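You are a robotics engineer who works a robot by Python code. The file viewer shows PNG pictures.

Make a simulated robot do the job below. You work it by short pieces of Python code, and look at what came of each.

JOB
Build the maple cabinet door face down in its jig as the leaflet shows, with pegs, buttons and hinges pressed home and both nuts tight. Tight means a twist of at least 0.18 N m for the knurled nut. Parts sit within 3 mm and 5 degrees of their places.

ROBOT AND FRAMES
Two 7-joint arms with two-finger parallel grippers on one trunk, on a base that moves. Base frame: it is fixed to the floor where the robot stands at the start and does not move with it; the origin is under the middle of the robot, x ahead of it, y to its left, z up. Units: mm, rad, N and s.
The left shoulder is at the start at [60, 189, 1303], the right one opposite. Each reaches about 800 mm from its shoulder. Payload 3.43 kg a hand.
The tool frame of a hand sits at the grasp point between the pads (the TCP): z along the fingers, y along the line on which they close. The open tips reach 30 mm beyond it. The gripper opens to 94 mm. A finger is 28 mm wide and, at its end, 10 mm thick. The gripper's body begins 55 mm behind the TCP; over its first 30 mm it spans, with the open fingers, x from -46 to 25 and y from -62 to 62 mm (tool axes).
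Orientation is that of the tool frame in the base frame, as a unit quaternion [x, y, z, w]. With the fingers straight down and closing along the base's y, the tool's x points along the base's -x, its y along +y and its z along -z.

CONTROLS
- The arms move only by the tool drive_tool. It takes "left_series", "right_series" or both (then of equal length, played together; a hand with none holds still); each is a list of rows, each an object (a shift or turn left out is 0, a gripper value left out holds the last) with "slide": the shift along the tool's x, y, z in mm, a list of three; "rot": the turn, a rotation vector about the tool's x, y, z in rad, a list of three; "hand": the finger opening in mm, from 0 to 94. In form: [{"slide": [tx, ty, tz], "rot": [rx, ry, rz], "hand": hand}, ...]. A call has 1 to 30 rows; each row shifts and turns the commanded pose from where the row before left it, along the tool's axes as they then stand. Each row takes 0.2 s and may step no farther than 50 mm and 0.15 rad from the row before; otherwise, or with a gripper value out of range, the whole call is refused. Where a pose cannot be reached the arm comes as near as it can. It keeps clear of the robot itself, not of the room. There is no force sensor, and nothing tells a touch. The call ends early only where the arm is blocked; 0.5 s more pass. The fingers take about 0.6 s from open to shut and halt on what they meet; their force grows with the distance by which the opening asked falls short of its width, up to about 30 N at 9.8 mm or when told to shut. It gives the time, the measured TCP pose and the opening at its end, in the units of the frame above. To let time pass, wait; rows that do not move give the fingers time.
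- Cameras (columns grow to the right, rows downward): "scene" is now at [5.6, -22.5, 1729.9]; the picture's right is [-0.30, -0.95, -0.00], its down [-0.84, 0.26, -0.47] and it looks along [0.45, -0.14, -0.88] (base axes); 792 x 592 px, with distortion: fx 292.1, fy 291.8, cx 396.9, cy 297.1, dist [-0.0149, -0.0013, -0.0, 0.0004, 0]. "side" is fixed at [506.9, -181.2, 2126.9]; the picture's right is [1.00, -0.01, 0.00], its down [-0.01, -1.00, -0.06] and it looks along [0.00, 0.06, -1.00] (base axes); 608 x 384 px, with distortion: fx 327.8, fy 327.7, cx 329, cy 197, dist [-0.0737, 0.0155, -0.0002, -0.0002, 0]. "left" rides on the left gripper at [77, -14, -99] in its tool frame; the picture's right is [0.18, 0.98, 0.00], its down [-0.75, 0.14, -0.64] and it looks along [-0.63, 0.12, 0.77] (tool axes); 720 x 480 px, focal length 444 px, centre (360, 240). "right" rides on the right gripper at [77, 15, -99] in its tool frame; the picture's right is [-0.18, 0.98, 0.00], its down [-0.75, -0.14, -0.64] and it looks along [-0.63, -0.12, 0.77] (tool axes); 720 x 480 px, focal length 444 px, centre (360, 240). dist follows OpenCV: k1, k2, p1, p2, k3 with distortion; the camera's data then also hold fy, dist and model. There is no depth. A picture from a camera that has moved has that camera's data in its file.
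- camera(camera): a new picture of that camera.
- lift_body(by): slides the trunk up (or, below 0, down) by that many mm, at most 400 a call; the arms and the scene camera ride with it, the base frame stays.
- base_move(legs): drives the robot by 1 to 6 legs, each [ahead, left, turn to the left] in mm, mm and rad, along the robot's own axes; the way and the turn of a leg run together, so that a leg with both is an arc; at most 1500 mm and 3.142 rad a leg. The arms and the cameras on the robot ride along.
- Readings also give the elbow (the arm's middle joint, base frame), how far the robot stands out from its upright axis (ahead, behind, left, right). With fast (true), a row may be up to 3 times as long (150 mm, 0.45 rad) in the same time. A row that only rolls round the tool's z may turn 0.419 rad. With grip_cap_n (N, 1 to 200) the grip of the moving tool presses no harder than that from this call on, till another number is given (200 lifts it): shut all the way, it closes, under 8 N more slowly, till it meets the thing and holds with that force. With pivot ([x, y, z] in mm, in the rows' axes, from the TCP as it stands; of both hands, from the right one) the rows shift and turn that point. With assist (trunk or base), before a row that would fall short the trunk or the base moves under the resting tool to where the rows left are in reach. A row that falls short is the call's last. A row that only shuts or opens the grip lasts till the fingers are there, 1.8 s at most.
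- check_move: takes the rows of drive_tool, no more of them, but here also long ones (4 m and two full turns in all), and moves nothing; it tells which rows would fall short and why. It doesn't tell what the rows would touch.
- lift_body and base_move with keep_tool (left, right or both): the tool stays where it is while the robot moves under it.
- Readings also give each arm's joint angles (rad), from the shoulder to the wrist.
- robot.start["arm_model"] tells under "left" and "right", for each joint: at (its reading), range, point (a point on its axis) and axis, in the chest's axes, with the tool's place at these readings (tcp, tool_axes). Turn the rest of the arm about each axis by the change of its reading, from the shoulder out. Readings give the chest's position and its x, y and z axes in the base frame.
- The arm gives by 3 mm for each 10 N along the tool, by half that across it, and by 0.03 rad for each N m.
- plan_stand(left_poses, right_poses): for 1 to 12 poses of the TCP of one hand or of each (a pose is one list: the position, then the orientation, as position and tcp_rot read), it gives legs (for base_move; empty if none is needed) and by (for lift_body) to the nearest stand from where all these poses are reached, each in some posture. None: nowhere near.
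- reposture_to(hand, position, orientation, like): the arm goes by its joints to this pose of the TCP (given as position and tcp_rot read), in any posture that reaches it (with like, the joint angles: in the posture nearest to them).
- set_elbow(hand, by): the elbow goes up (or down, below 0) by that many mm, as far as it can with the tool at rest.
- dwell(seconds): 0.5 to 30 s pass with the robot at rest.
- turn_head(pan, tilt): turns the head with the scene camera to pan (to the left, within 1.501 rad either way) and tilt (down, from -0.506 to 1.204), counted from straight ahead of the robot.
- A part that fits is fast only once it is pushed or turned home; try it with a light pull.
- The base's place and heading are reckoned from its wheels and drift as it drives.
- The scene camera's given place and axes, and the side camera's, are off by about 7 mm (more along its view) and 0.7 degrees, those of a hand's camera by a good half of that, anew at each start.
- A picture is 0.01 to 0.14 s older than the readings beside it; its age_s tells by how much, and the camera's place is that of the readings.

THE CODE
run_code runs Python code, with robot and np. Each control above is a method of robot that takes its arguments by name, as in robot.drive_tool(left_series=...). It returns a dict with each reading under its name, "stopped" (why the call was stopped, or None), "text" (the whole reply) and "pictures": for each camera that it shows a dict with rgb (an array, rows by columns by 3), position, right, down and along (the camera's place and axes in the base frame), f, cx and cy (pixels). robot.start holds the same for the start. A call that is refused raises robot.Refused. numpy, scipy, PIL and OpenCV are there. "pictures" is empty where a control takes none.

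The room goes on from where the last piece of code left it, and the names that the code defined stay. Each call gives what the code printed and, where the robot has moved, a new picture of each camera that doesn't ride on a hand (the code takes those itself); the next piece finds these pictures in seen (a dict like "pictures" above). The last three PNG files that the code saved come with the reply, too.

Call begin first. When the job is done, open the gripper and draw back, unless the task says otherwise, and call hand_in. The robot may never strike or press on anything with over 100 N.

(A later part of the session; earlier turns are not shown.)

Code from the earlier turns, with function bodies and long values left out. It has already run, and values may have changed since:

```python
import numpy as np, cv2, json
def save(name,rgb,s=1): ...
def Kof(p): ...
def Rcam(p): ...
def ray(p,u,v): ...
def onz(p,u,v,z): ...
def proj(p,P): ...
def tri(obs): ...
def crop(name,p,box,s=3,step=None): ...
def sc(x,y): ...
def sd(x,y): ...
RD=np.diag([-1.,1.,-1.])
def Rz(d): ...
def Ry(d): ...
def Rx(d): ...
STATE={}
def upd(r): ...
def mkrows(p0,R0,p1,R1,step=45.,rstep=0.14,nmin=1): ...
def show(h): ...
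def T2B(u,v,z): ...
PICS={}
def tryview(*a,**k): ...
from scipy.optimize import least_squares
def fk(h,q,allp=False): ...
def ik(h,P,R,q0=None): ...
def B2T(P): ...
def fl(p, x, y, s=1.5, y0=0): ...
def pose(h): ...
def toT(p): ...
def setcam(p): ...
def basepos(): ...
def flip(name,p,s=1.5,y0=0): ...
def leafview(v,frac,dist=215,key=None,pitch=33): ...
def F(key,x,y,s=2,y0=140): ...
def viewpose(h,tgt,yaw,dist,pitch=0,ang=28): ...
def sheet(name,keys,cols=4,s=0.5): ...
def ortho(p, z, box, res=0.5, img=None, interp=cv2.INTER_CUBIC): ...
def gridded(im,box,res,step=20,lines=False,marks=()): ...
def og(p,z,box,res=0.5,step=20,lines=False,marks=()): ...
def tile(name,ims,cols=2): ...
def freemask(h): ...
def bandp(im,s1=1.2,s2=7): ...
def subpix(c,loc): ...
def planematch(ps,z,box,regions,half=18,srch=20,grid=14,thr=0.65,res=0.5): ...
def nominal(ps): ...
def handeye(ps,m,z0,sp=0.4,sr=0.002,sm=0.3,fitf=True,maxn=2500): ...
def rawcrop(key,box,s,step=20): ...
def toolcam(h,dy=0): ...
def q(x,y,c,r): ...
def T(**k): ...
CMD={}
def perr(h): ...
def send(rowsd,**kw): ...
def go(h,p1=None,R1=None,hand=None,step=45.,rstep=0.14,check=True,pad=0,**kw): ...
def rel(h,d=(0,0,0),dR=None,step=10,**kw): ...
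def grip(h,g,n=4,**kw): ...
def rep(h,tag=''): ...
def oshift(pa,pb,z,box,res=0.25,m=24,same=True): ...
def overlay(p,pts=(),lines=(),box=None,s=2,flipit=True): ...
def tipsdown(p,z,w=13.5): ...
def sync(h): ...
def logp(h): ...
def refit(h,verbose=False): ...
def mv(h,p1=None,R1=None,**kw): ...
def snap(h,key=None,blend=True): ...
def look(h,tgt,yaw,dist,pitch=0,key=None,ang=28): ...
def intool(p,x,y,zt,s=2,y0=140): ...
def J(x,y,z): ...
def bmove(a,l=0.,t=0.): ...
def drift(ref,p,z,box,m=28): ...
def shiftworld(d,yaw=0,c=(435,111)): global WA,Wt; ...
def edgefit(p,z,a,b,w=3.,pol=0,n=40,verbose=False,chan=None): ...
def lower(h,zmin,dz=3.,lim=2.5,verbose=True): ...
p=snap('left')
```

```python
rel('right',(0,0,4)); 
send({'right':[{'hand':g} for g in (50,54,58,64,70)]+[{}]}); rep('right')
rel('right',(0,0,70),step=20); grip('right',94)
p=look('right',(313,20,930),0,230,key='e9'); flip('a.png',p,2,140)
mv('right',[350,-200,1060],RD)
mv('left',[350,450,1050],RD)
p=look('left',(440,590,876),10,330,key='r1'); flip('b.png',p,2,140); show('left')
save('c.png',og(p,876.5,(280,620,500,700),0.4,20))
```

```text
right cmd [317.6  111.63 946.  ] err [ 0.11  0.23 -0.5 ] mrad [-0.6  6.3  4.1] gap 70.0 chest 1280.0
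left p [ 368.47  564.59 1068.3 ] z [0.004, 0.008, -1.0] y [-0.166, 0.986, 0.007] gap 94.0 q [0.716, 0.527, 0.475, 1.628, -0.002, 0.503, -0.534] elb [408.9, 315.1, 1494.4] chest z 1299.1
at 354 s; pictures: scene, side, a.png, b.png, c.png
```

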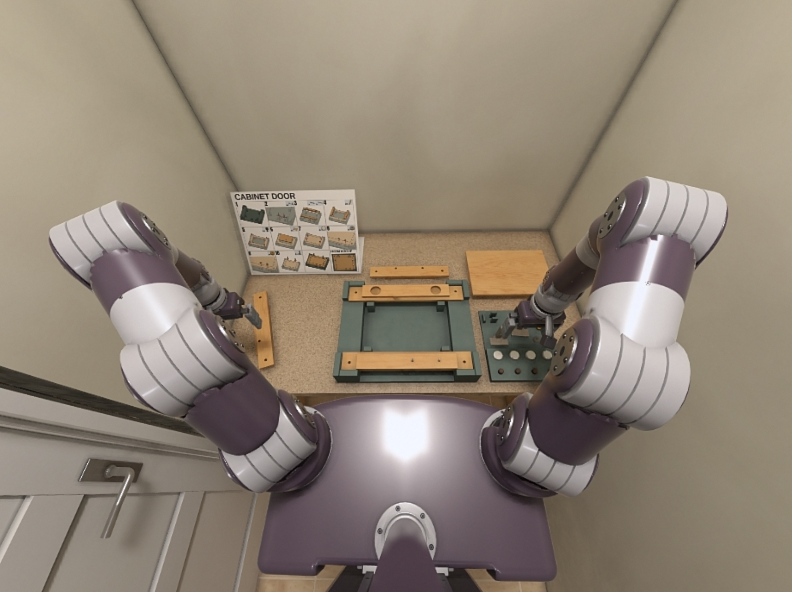

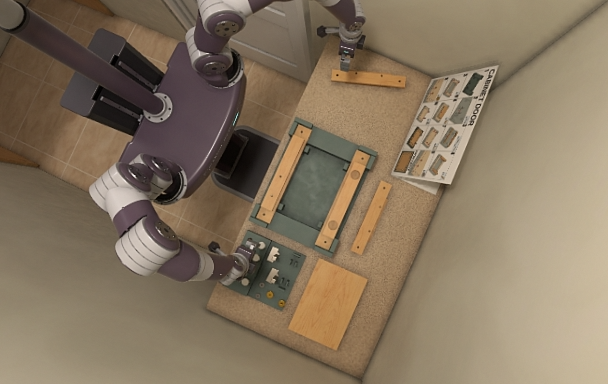

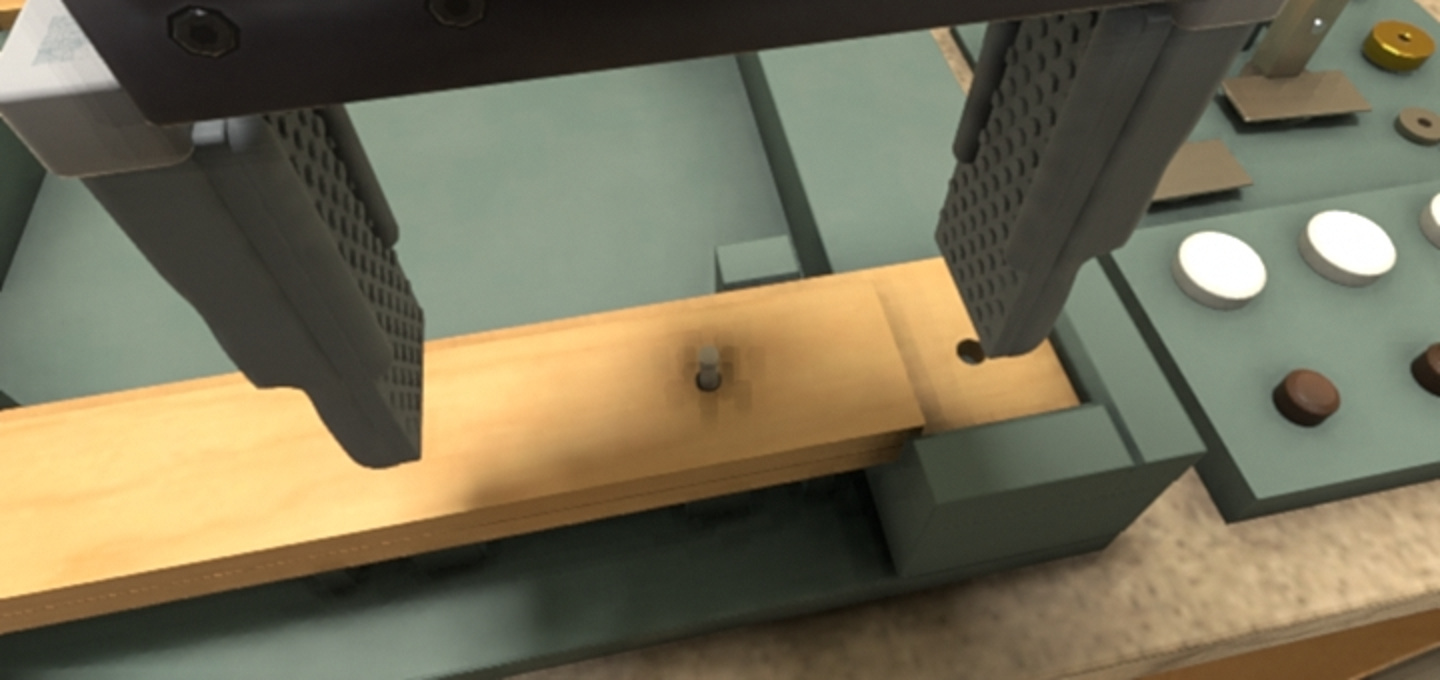

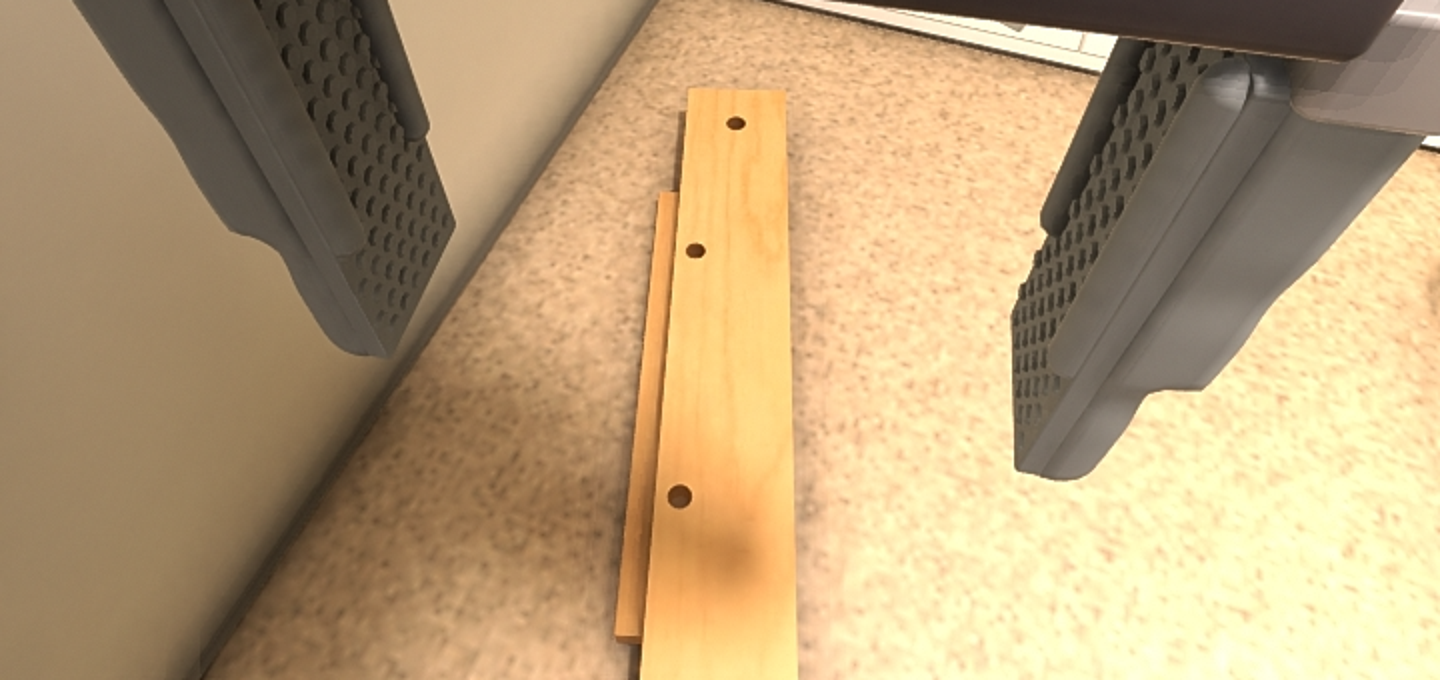

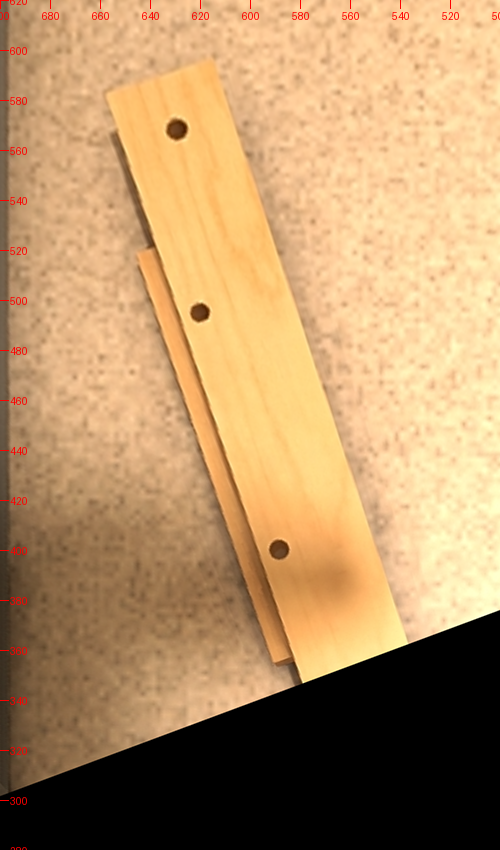

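```python
lib9 = r'''
def circ(p,z,c,r,pol=0,w=1.5,angs=None,fixr=False,iters=2,verbose=False):
    "fit a circle of about radius r at height z; pol=+1: brighter outside"
    c=np.array(c[:2],float);angs=np.radians(np.arange(0,360,5) if angs is None else angs);img=p['rgb'].astype(np.float32);r0=r
    for it in range(iters):
        ss=np.arange(max(r-w,0.3),r+w+.01,0.08);D=np.c_[np.cos(angs),np.sin(angs)]
        P=(c+D[:,None,:]*ss[None,:,None]).reshape(-1,2);uv=proj(p,np.c_[P,np.full(len(P),z)]).astype(np.float32).reshape(len(angs),len(ss),2)
        im=cv2.GaussianBlur(cv2.remap(img,uv[...,0],uv[...,1],cv2.INTER_CUBIC),(0,0),sigmaX=2.,sigmaY=.5);g=np.gradient(im,axis=1)
        g=np.linalg.norm(g,axis=2) if pol==0 else pol*g.sum(2)
        k=np.argmax(g[:,2:-2],1)+2;Q=c+D*ss[k][:,None];st=g[np.arange(len(k)),k];wt=np.clip(st/(np.median(st)+1e-9),0,1)
        s=least_squares(lambda x:np.r_[wt*(np.linalg.norm(Q-x[:2],axis=1)-x[2]),(x[2]-r0)*(30 if fixr else 0)],np.r_[c,r],loss='cauchy',f_scale=0.15)
        c=s.x[:2];r=s.x[2];w=min(w,1.0);e=np.median(abs(np.linalg.norm(Q-c,axis=1)-r))
    if verbose: print('circle',c,'r %.2f med %.2f'%(r,e))
    return c,r,e
def finddark(p,z,c,r,srch=6,res=0.25):
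    k=srch+r+3;box=(c[0]-k,c[0]+k,c[1]-k,c[1]+k);g=np.log(ortho(p,z,box,res).astype(np.float32).mean(2)+8)
    n=int((r+2.5)/res);yy,xx=np.mgrid[-n:n+1,-n:n+1];d=np.hypot(xx,yy)*res
    K=((d>r+.4)&(d<r+2.5))/((d>r+.4)&(d<r+2.5)).sum()-(d<r-.3)/(d<r-.3).sum()
    R=cv2.filter2D(g,-1,K.astype(np.float32))[n:-n,n:-n];y,x=np.unravel_index(R.argmax(),R.shape)
    return np.array([box[1]-(y+n)*res,box[3]-(x+n)*res])
def hole(p,z,c,r=4.2,srch=6,**k):
    if isinstance(p,str): p=PICS[p]
    return circ(p,z,finddark(p,z,c,r,srch),r,pol=1,w=1.2,**k)
def closeon(h,w0,w1,**kw):
    gs=list(np.arange(w0,w1-10,-4.))+[0]
    send({h:[{'hand':float(max(g,0))} for g in gs]+[{},{}]},**kw);return STATE[h+'_finger_gap']
def release(h,to):
    g=STATE[h+'_finger_gap'];gs=[max(g-4,0)]+list(np.arange(g,to,4.))+[to]
    send({h:[{'hand':float(a)} for a in gs]+[{}]});return STATE[h+'_finger_gap']
'''
open('lib9.py','w').write(lib9); exec(lib9)
for c in[(495,620),(400,588),(568,629)]: hole('r1',876.5,c,verbose=True)
RR=Rz(18.4)@RD
mv('left',[450.6,595.3,990],RR,hand=72); mv('left',[450.6,595.3,925],RR,step=20,pad=1); rep('left')
p=snap('left','r2')
h1=hole(p,876.5,(495,620),verbose=True)[0]; h2=hole(p,876.5,(400,588),verbose=True)[0]
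save('a.png',overlay(p,lines=tipsdown(p,866.5),box=(0,0,720,340)))
save('b.png',og(p,876.5,(380,540,540,660),0.25,10,marks=[p['tp'][:2],h1,h2]))
```

```text
circle [495.12 620.19] r 3.82 med 0.04
circle [400.33 588.52] r 3.97 med 0.04
circle [568.39 629.41] r 4.22 med 0.08
 left cmd [450.68 595.56 925.23] err [0.17 0.98 0.37] mrad [ 1.  -3.  -0.3] gap 72.0 chest 1299.0
circle [493.58 619.46] r 4.01 med 0.04
circle [357.49 564.63] r 50.92 med 9.80
at 356 s; pictures: scene, side, a.png, b.png
```

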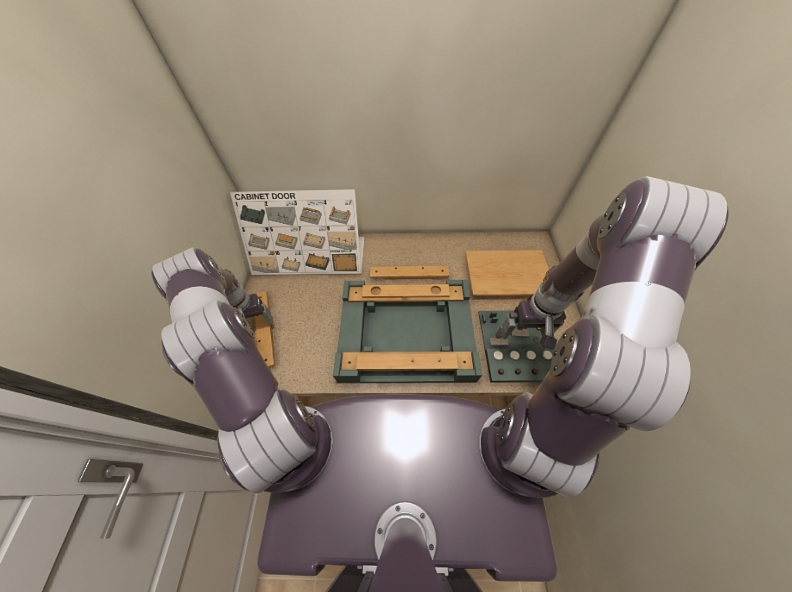

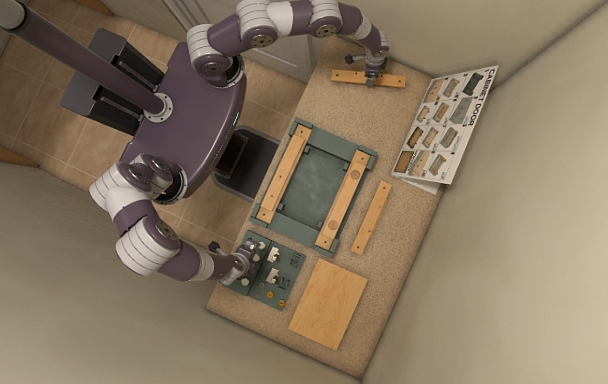

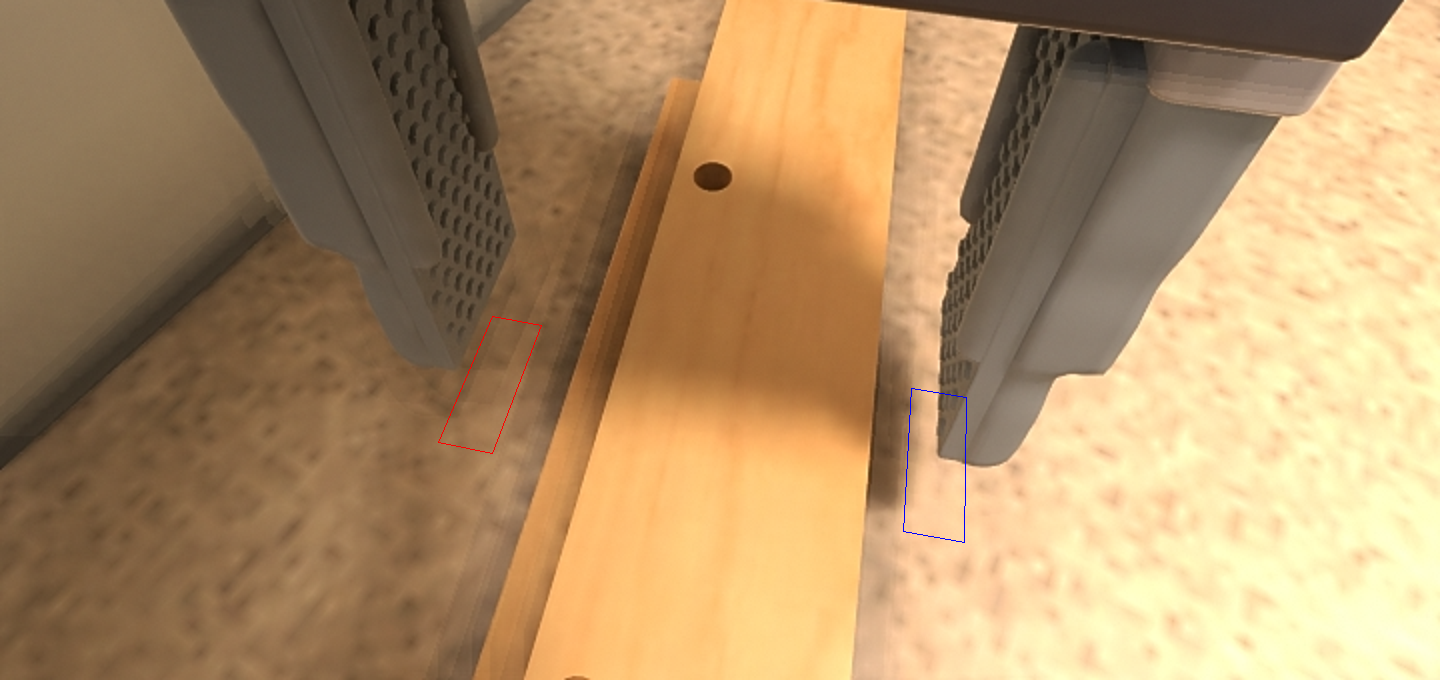

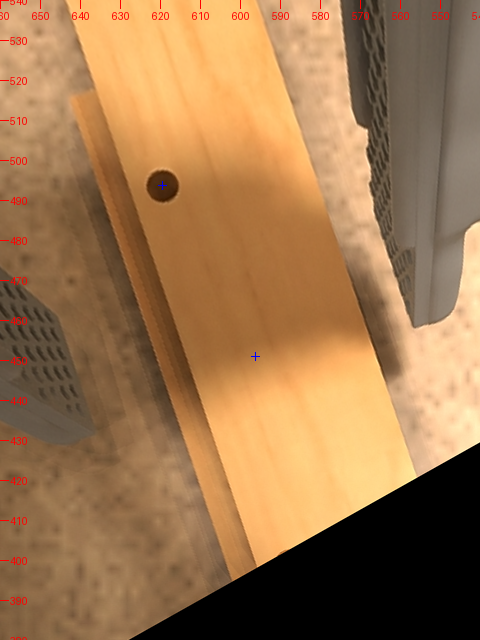

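```python
rel('left',(-1,-0.8,-33.5),step=9); rep('left')
print(closeon('left',66,55)); rep('left'); pg=snap('left','r3')
rel('left',(0,0,10),step=4); assert 52<STATE['left_finger_gap']<56
rel('left',(0,0,110),step=22); rep('left'); p=snap('left','r4')
zt=pg['tp'][2]-876.3; print('top in tool',zt)
def toolpic(p):
    q=dict(p); q.update(toolcam(p['cam'])); return q
tp_=toolpic(p)
hh=hole(tp_,zt,(-50,9.5),verbose=True)
edgefit(tp_,zt,(-65,-27.5),(40,-27.5),verbose=True,w=2); edgefit(tp_,zt,(-65,17.5),(40,17.5),verbose=True,w=2)
flip('a.png',p,2,140)
mv('right',[300,-280,1080],RD)
```

```text
left cmd [449.68 594.76 891.73] err [-0.54  0.23  1.07] mrad [ 1.  -3.  -0.3] gap 72.0 chest 1299.0
54.4
 left cmd [449.68 594.76 891.73] err [-0.17  0.39  1.47] mrad [-1.6 -1.9 -0.3] gap 54.4 chest 1300.1
 left cmd [ 449.68  594.76 1011.73] err [0.32 0.29 2.37] mrad [-2.4 -0.1  1.8] gap 54.4 chest 1300.1
top in tool 16.166512820004527
circle [-49.97   9.65] r 3.99 med 0.04
edge [-65.   -27.37] [ 40.   -27.45] ang -0.04 inl 27 rms 0.18
edge [-65.    17.69] [40.   17.59] ang -0.05 inl 39 rms 0.02
at 364 s; pictures: scene, side, a.png
```

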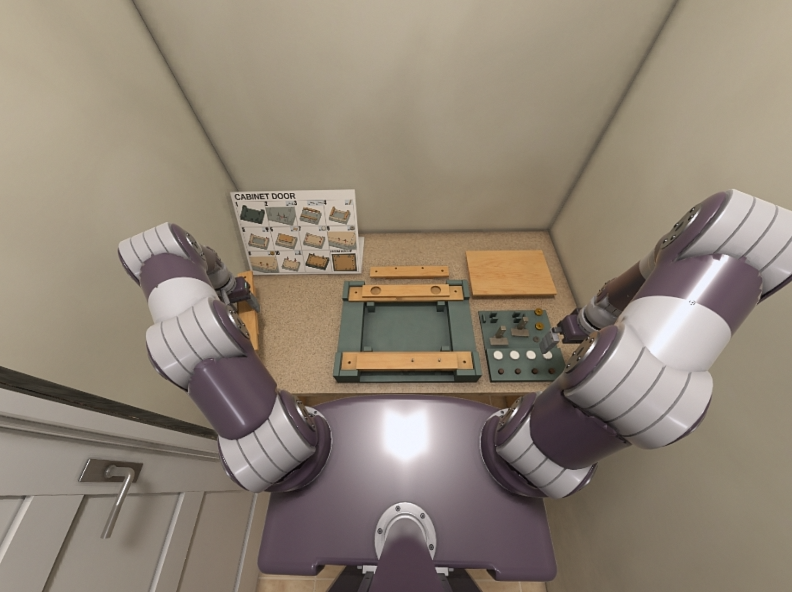

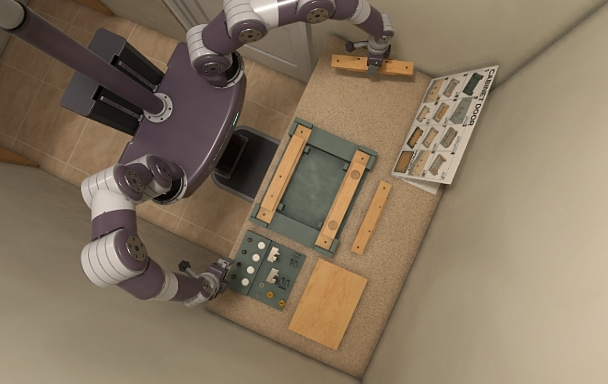

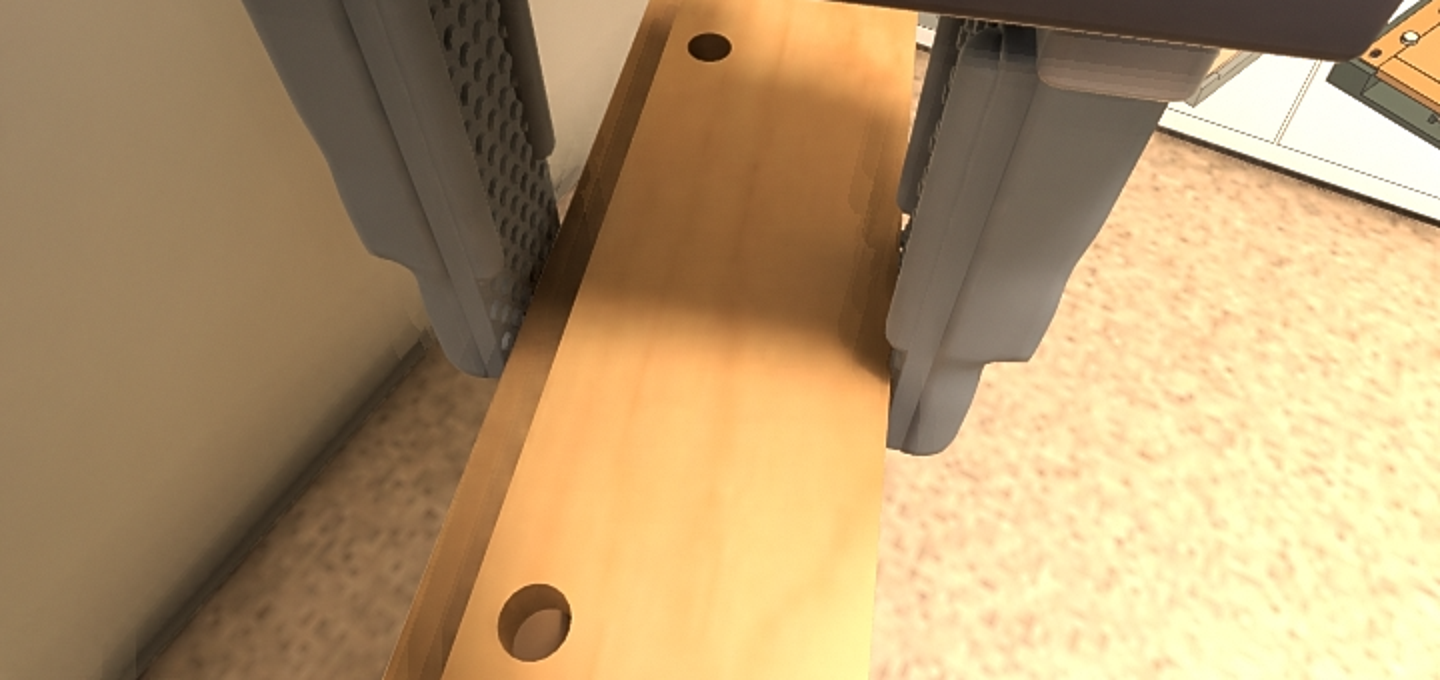

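```python
R0_=Rz(0.1)@RD
mv('left',[440,300,1010],R0_,step=30); mv('left',[400,20,1010],R0_,step=30,pad=1); rep('left'); show('left')
p=snap('left','r5'); flip('a.png',p,2,140)
mv('left',[435,-50,1005],R0_,step=20); mv('left',[435,-50,974],R0_,step=10,pad=1); rep('left'); show('left')
p=snap('left','r6'); flip('b.png',p,2,140)
```

```text
left cmd [ 400.31   19.93 1010.1 ] err [ 0.52 -0.49  0.6 ] mrad [3.9 0.8 1.4] gap 54.4 chest 1299.7
left p [ 400.83   19.44 1010.7 ] z [-0.001, 0.004, -1.0] y [-0.004, 1.0, 0.004] gap 54.4 q [-0.698, 0.778, 0.464, 1.367, -0.005, 0.534, 0.714] elb [298.3, 3.2, 1428.9] chest z 1299.7
 left cmd [434.88 -50.05 973.68] err [-0.57 -0.42 -0.88] mrad [ 1.9 -1.5  2.1] gap 54.4 chest 1299.9
left p [434.31 -50.47 972.8 ] z [0.002, 0.002, -1.0] y [-0.004, 1.0, 0.002] gap 54.4 q [-0.757, 1.122, 0.297, 0.991, -0.003, 0.728, 0.775] elb [295.7, -32.7, 1359.2] chest z 1299.9
at 372 s; pictures: scene, side, a.png, b.png
```

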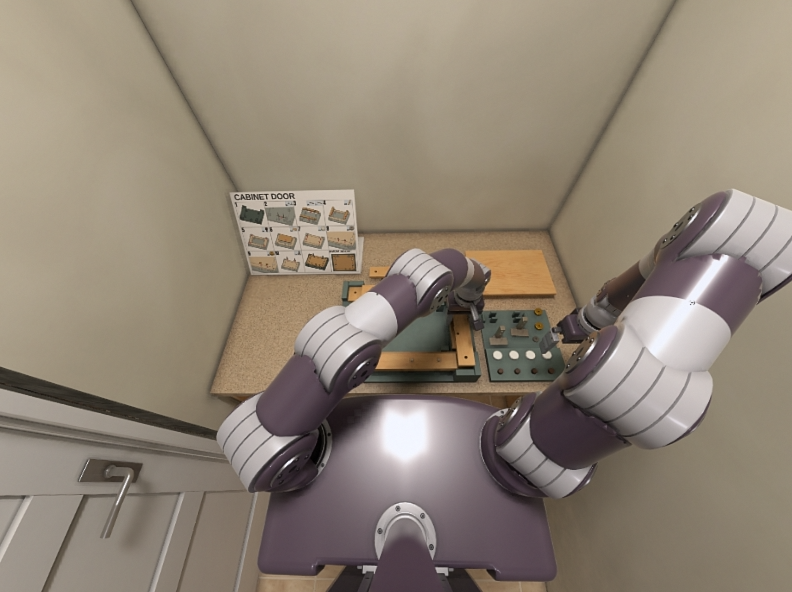

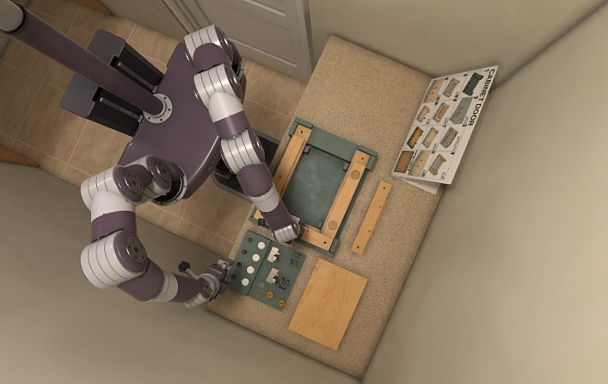

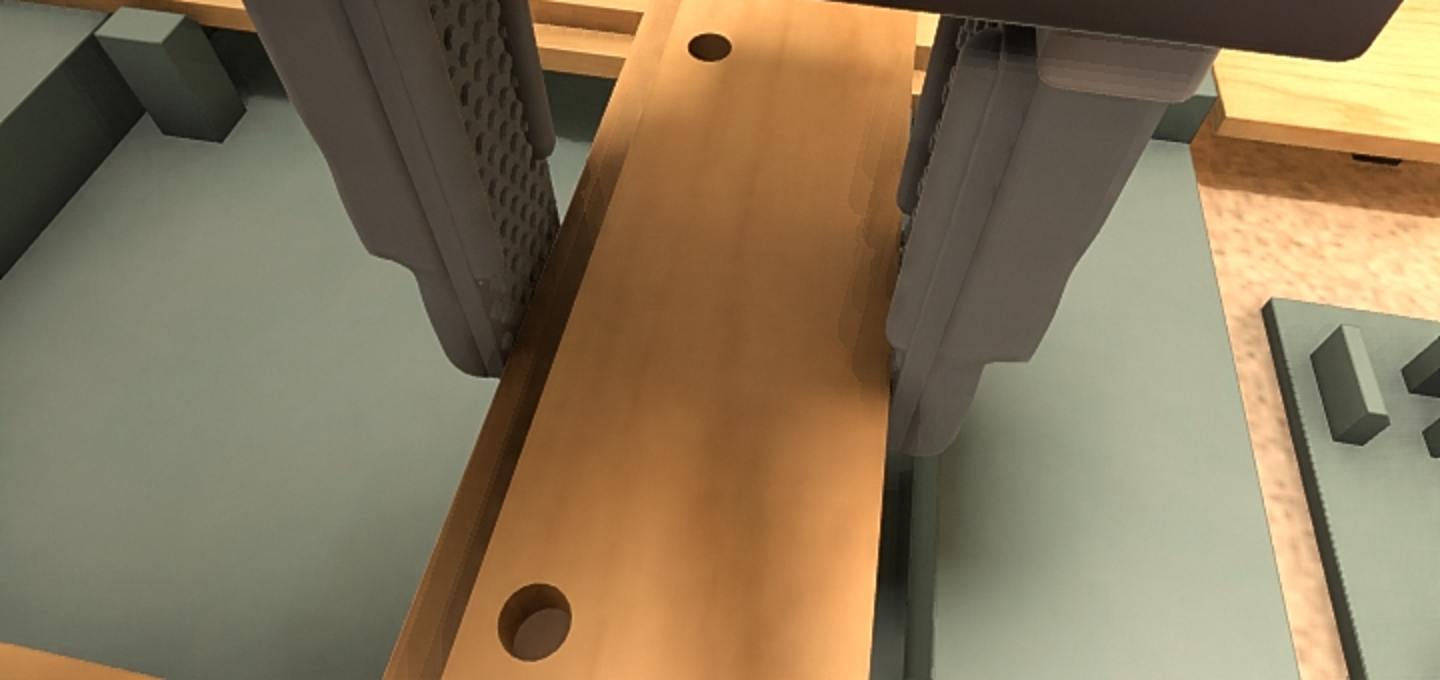

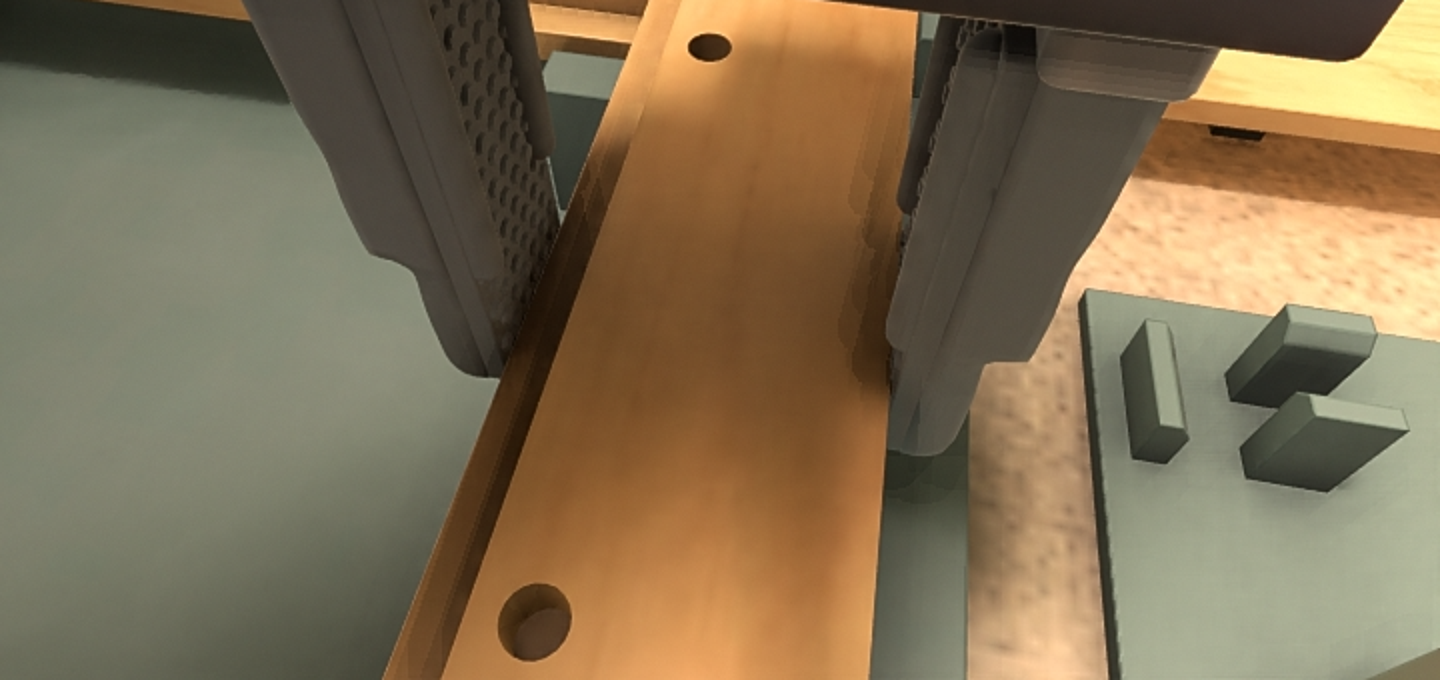

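```python
def ef(k,a,b,z,**kw):
    p=PICS[k] if isinstance(k,str) else k
    kw.setdefault('w',1.5);kw.setdefault('verbose',True)
    return edgefit(p,z,onz(*F(p,*a),z),onz(*F(p,*b),z),**kw)
print('r5',PICS['r5']['tp'],np.degrees(np.arctan2(-PICS['r5']['tR'][1,0],-PICS['r5']['tR'][0,0])))
ef('r5',(1192,150),(1299,672),910.2); ef('r5',(545,48),(620,57),920.4); ef('r5',(5,643),(150,675),920.4); ef('r5',(545,24),(630,34),920.4)
print('r6',PICS['r6']['tp'],np.degrees(np.arctan2(-PICS['r6']['tR'][1,0],-PICS['r6']['tR'][0,0])))
ef('r6',(969,415),(967,672),910.2); ef('r6',(540,30),(625,42),920.4); ef('r6',(538,3),(635,16),920.4)
```

```text
r5 [ 400.57   19.69 1010.4 ] 0.2143758934410488
edge [530.05 -97.58] [389.05 -98.58] ang -179.59 inl 38 rms 0.03
edge [526.36  97.49] [526.52  73.58] ang -89.61 inl 40 rms 0.03
edge [344.49 142.49] [344.72 112.76] ang -89.55 inl 33 rms 0.02
edge [537.26 101.18] [537.42  73.38] ang -89.68 inl 40 rms 0.06
r6 [434.59 -50.26 973.24] 0.21417651437161156
edge [445.35 -97.57] [401.19 -97.94] ang -179.53 inl 29 rms 0.03
edge [524.97  11.53] [525.13 -10.59] ang -89.61 inl 40 rms 0.03
edge [535.69  15.54] [535.74 -10.43] ang -89.89 inl 39 rms 0.04
at 372 s; pictures: none, as the robot has not moved
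```

```python
rel('left',(0,-0.5,0),Rz(0.25))
print(lower('left',942,dz=3))
p=snap('left','r7'); flip('a.png',p,2,140)
```

```text
z cmd 970.7 meas 971.3 [-0.01 -0.66] [ 2. -1. -2.] 54.4
  z cmd 967.7 meas 968.0 [0.92 0.43] [ 2. -1. -2.] 54.4
  z cmd 964.7 meas 965.3 [0.42 1.52] [ 2. -1. -2.] 54.4
  z cmd 961.7 meas 962.0 [-0.09  1.18] [ 2. -1. -2.] 54.4
  z cmd 958.7 meas 958.6 [ 0.5  -0.09] [ 2. -1. -2.] 54.4
  z cmd 955.7 meas 957.0 [-0.39  0.16] [ 0. -4. -0.] 54.4
  z cmd 952.7 meas 954.0 [ 0.59 -0.05] [  2. -12.  -2.] 54.6
  z cmd 949.7 meas 953.1 [0.33 1.48] [  0. -12.  -4.] 54.6
True
at 376 s; pictures: scene, side, a.png
```

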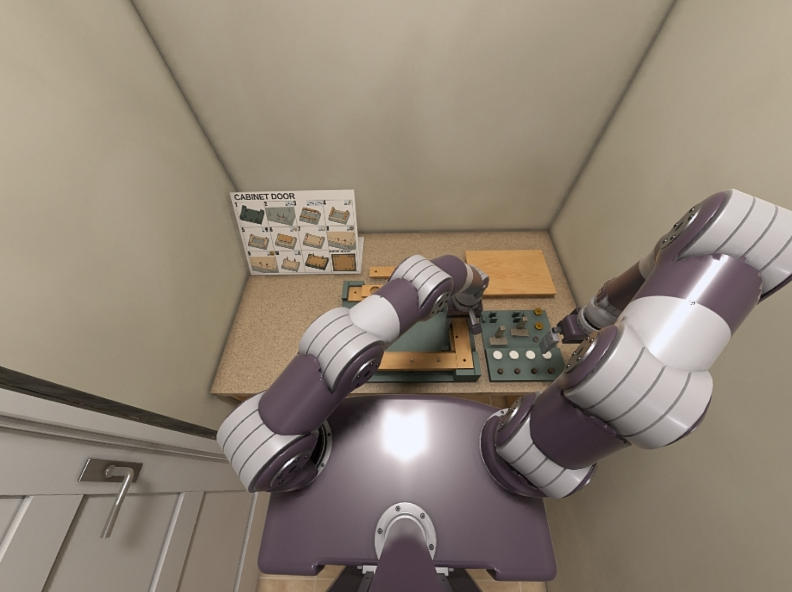

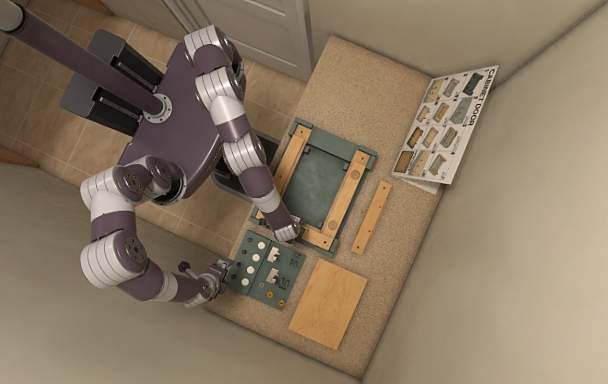

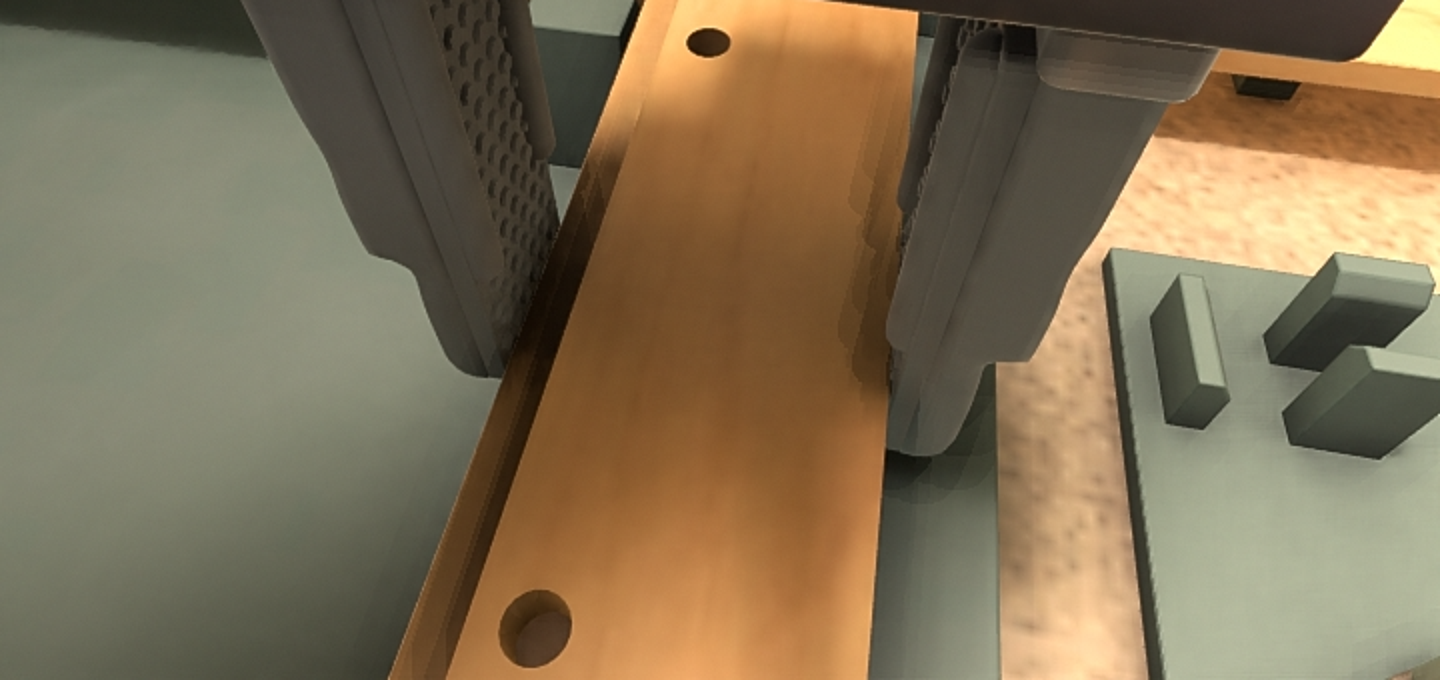

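```python
rel('left',(0,0,4)); rep('left')
mv('right',[450,-280,1080],Rz(45)@RD); 
pp,RRr=viewpose('right',(555,-55,930),75,250,ang=36); print(pp)
mv('right',pp+[0,-60,0],RRr); mv('right',pp,RRr,pad=1); show('right'); p=snap('right','r8'); flip('a.png',p,2,140)
```

```text
left cmd [434.88 -50.55 953.68] err [ 0.01  1.44 -0.08] mrad [ 0.8 -5.8 -2.2] gap 54.5 chest 1300.5
[ 527.32 -117.68 1033.25]
right p [ 527.52 -117.45 1033.1 ] z [0.002, -0.001, -1.0] y [-0.966, 0.259, -0.002] gap 94.1 q [0.086, 0.817, 0.377, 1.3, -0.007, 0.646, -1.401] elb [262.8, -231.5, 1434.6] chest z 1300.9
at 382 s; pictures: scene, side, a.png
```

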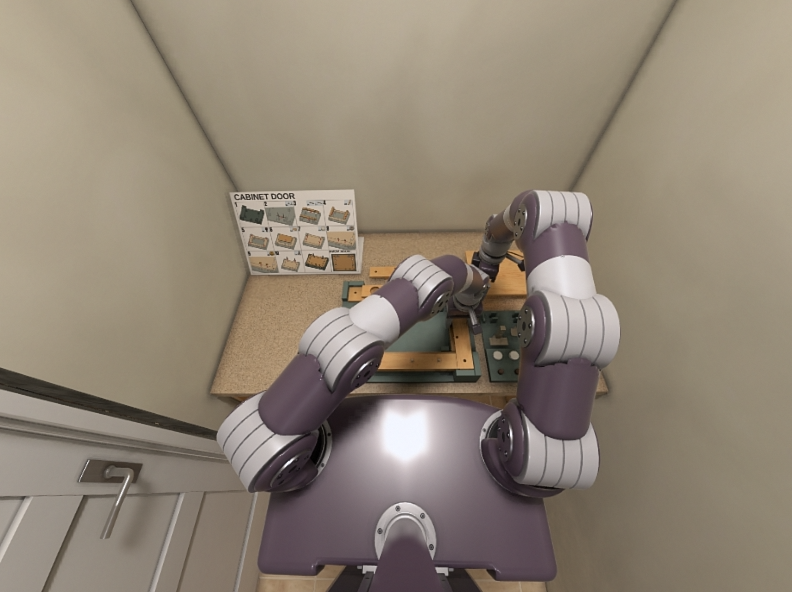

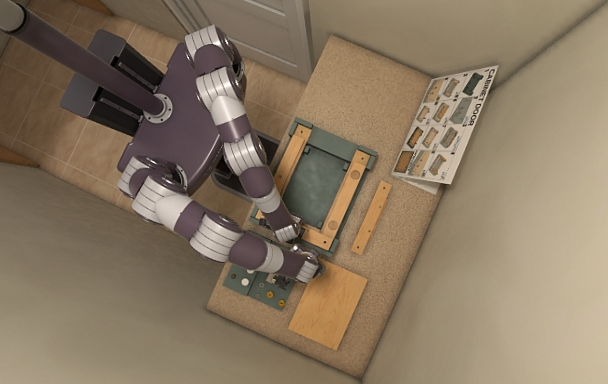

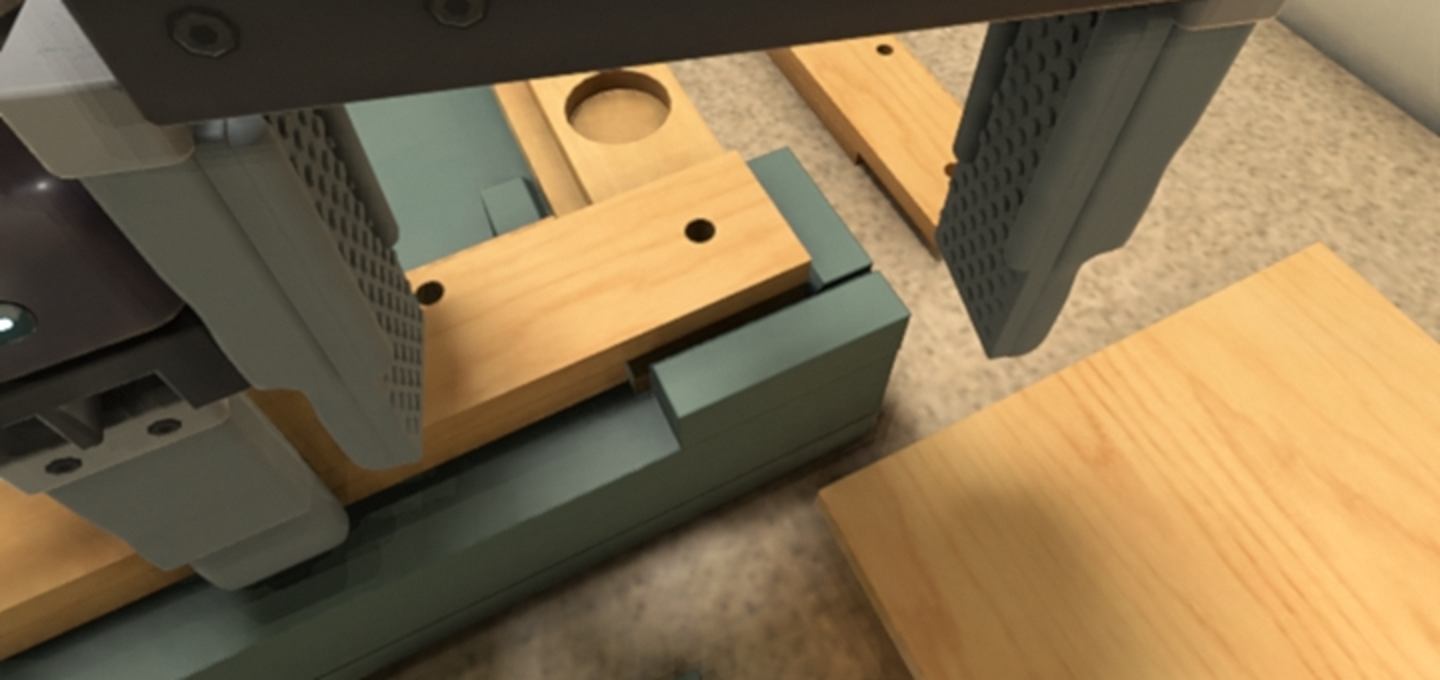

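```python
p=PICS['r8']
print(onz(*F(p,909,315),929.5),onz(*F(p,810,259),940.4),onz(*F(p,740,153),940.4),onz(*F(p,626,363),930.4), onz(*F(p,680,418),929.5))
ef(p,(690,413),(900,319),929.5); ef(p,(792,152),(866,260),929.5); ef(p,(746,162),(806,253),940.2); ef(p,(640,336),(800,263),940.0); ef(p,(500,233),(730,156),939.8)
ef(p,(672,72),(722,148),930.4); ef(p,(498,95),(552,210),920.4)
print(hole(p,940,(557,-56),verbose=True))
```

```text
[599.12 -97.45 929.5 ] [579.47 -75.69 940.4 ] [580.2  -32.55 940.4 ] [523.97 -77.73 930.4 ] [530.33 -97.59 929.5 ]
edge [533.16 -97.29] [596.2  -97.26] ang 0.03 inl 40 rms 0.04
edge [600.23 -30.51] [599.83 -76.62] ang -90.49 inl 40 rms 0.03
edge [579.9 -36.4] [579.98 -73.35] ang -89.88 inl 40 rms 0.03
edge [528.69 -76.84] [576.56 -75.72] ang 1.34 inl 40 rms 0.02
edge [506.65 -30.85] [577.25 -30.79] ang 0.04 inl 40 rms 0.19
edge [580.5   19.29] [580.35 -20.01] ang -90.21 inl 38 rms 0.04
edge [525.47  45.27] [525.5  -12.15] ang -89.97 inl 40 rms 0.04
circle [556.91 -53.4 ] r 4.19 med 0.07
(array([556.91, -53.4 ]), np.float64(4.190418020476681), np.float64(0.06803237546772545))
at 382 s; pictures: none, as the robot has not moved
```

```python
rel('right',(10,-50,10),step=20)
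rel('left',(0,0,3)); rel('left',(0,-1.4,0),Rz(-0.15)); 
print(lower('left',942,dz=2.5))
p=snap('left','r7'); flip('a.png',p,2,140); p=snap('right'); flip('b.png',p,2,140)
```

```text
z cmd 954.2 meas 954.7 [ 0.39 -0.61] [ 2. -3. -4.] 54.5
  z cmd 951.7 meas 952.3 [0.3  0.78] [-0. -2. -2.] 54.5
  z cmd 949.2 meas 948.2 [-0.36  1.02] [ 2.  7. -2.] 54.5
  z cmd 946.7 meas 947.9 [ 1.11 -0.5 ] [2. 7. 5.] 54.5
  z cmd 944.2 meas 947.6 [ 1.06 -0.63] [3. 5. 0.] 54.5
True
at 386 s; pictures: scene, side, a.png, b.png
```

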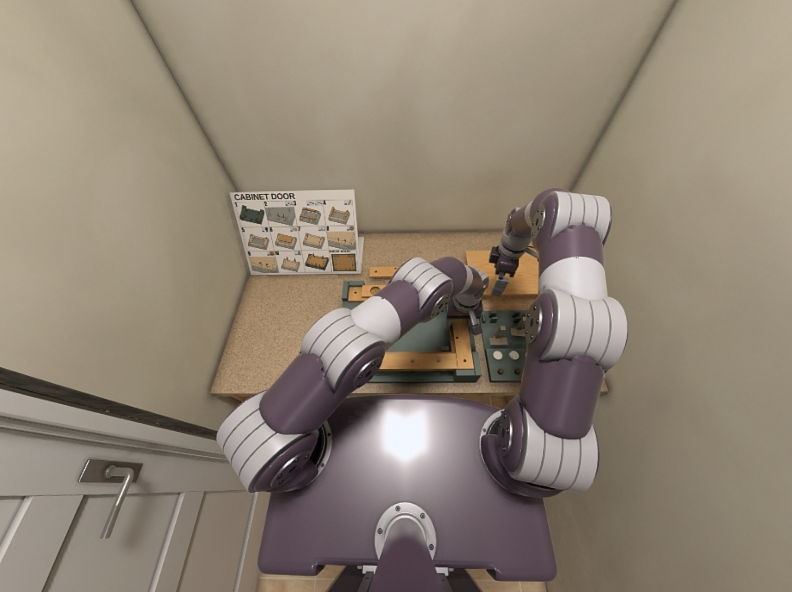

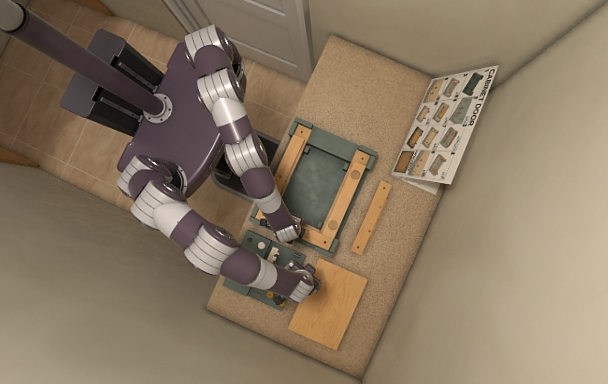

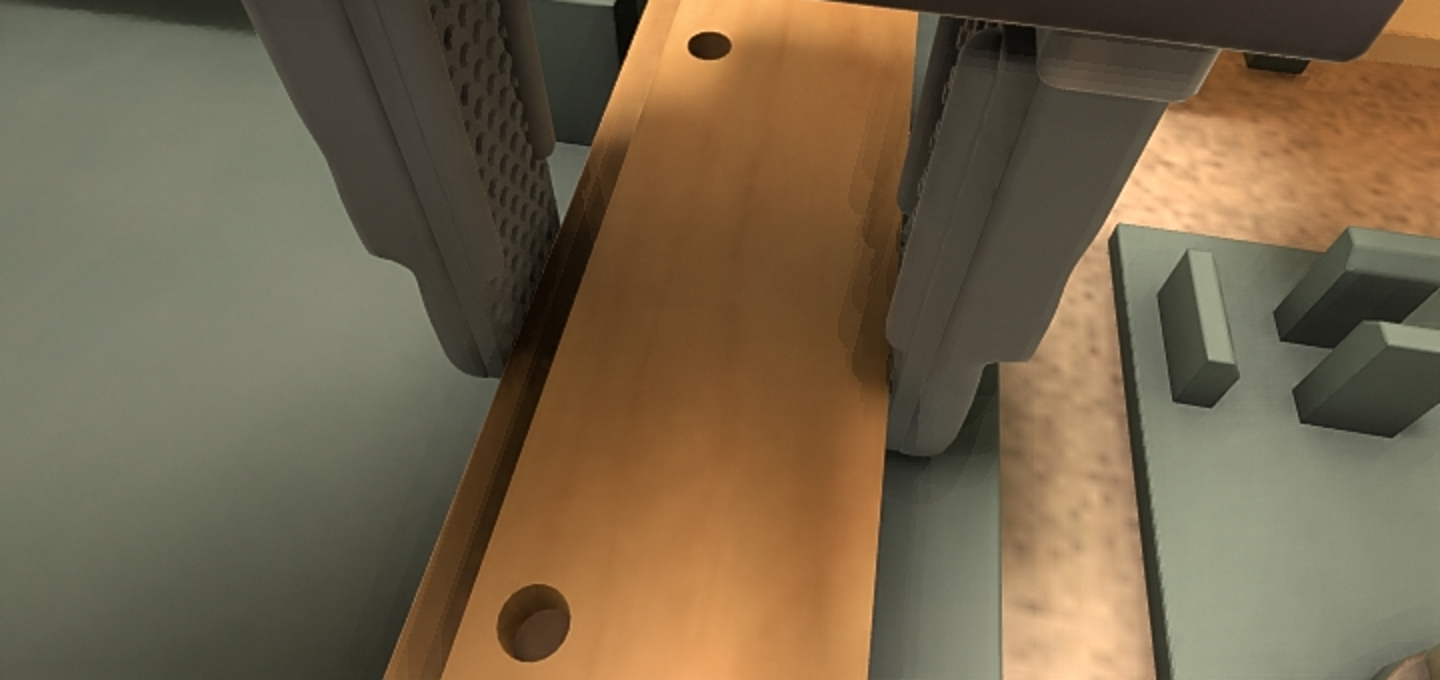

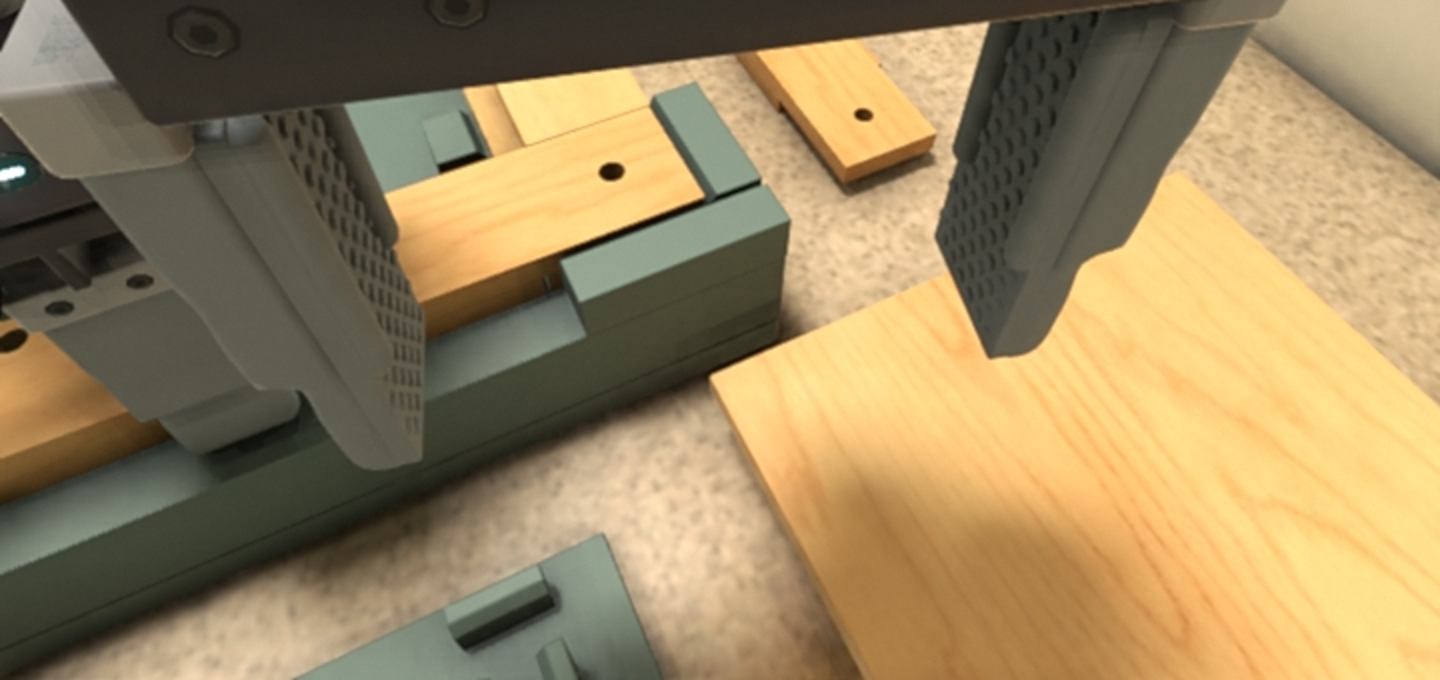

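```python
rel('left',(0,0,3)); release('left',70); rel('left',(0,0,70),step=20); 
mv('right',[400,-250,1080],RD)
p=look('left',(330,-40,930),-20,220,key='r9'); flip('a.png',p,2,140)
mv('left',[420,250,1060],Rz(45)@RD)
bmove(150)
p=look('left',(679,97,876),-10,300,key='r10'); flip('b.png',p,2,140)
save('c.png',og(p,876.3,(620,740,-70,270),0.3,20))
```

```text
base None (array([151.21, 118.71]), np.float64(-0.9685092218608808))
at 400 s; pictures: scene, side, a.png, b.png, c.png
```

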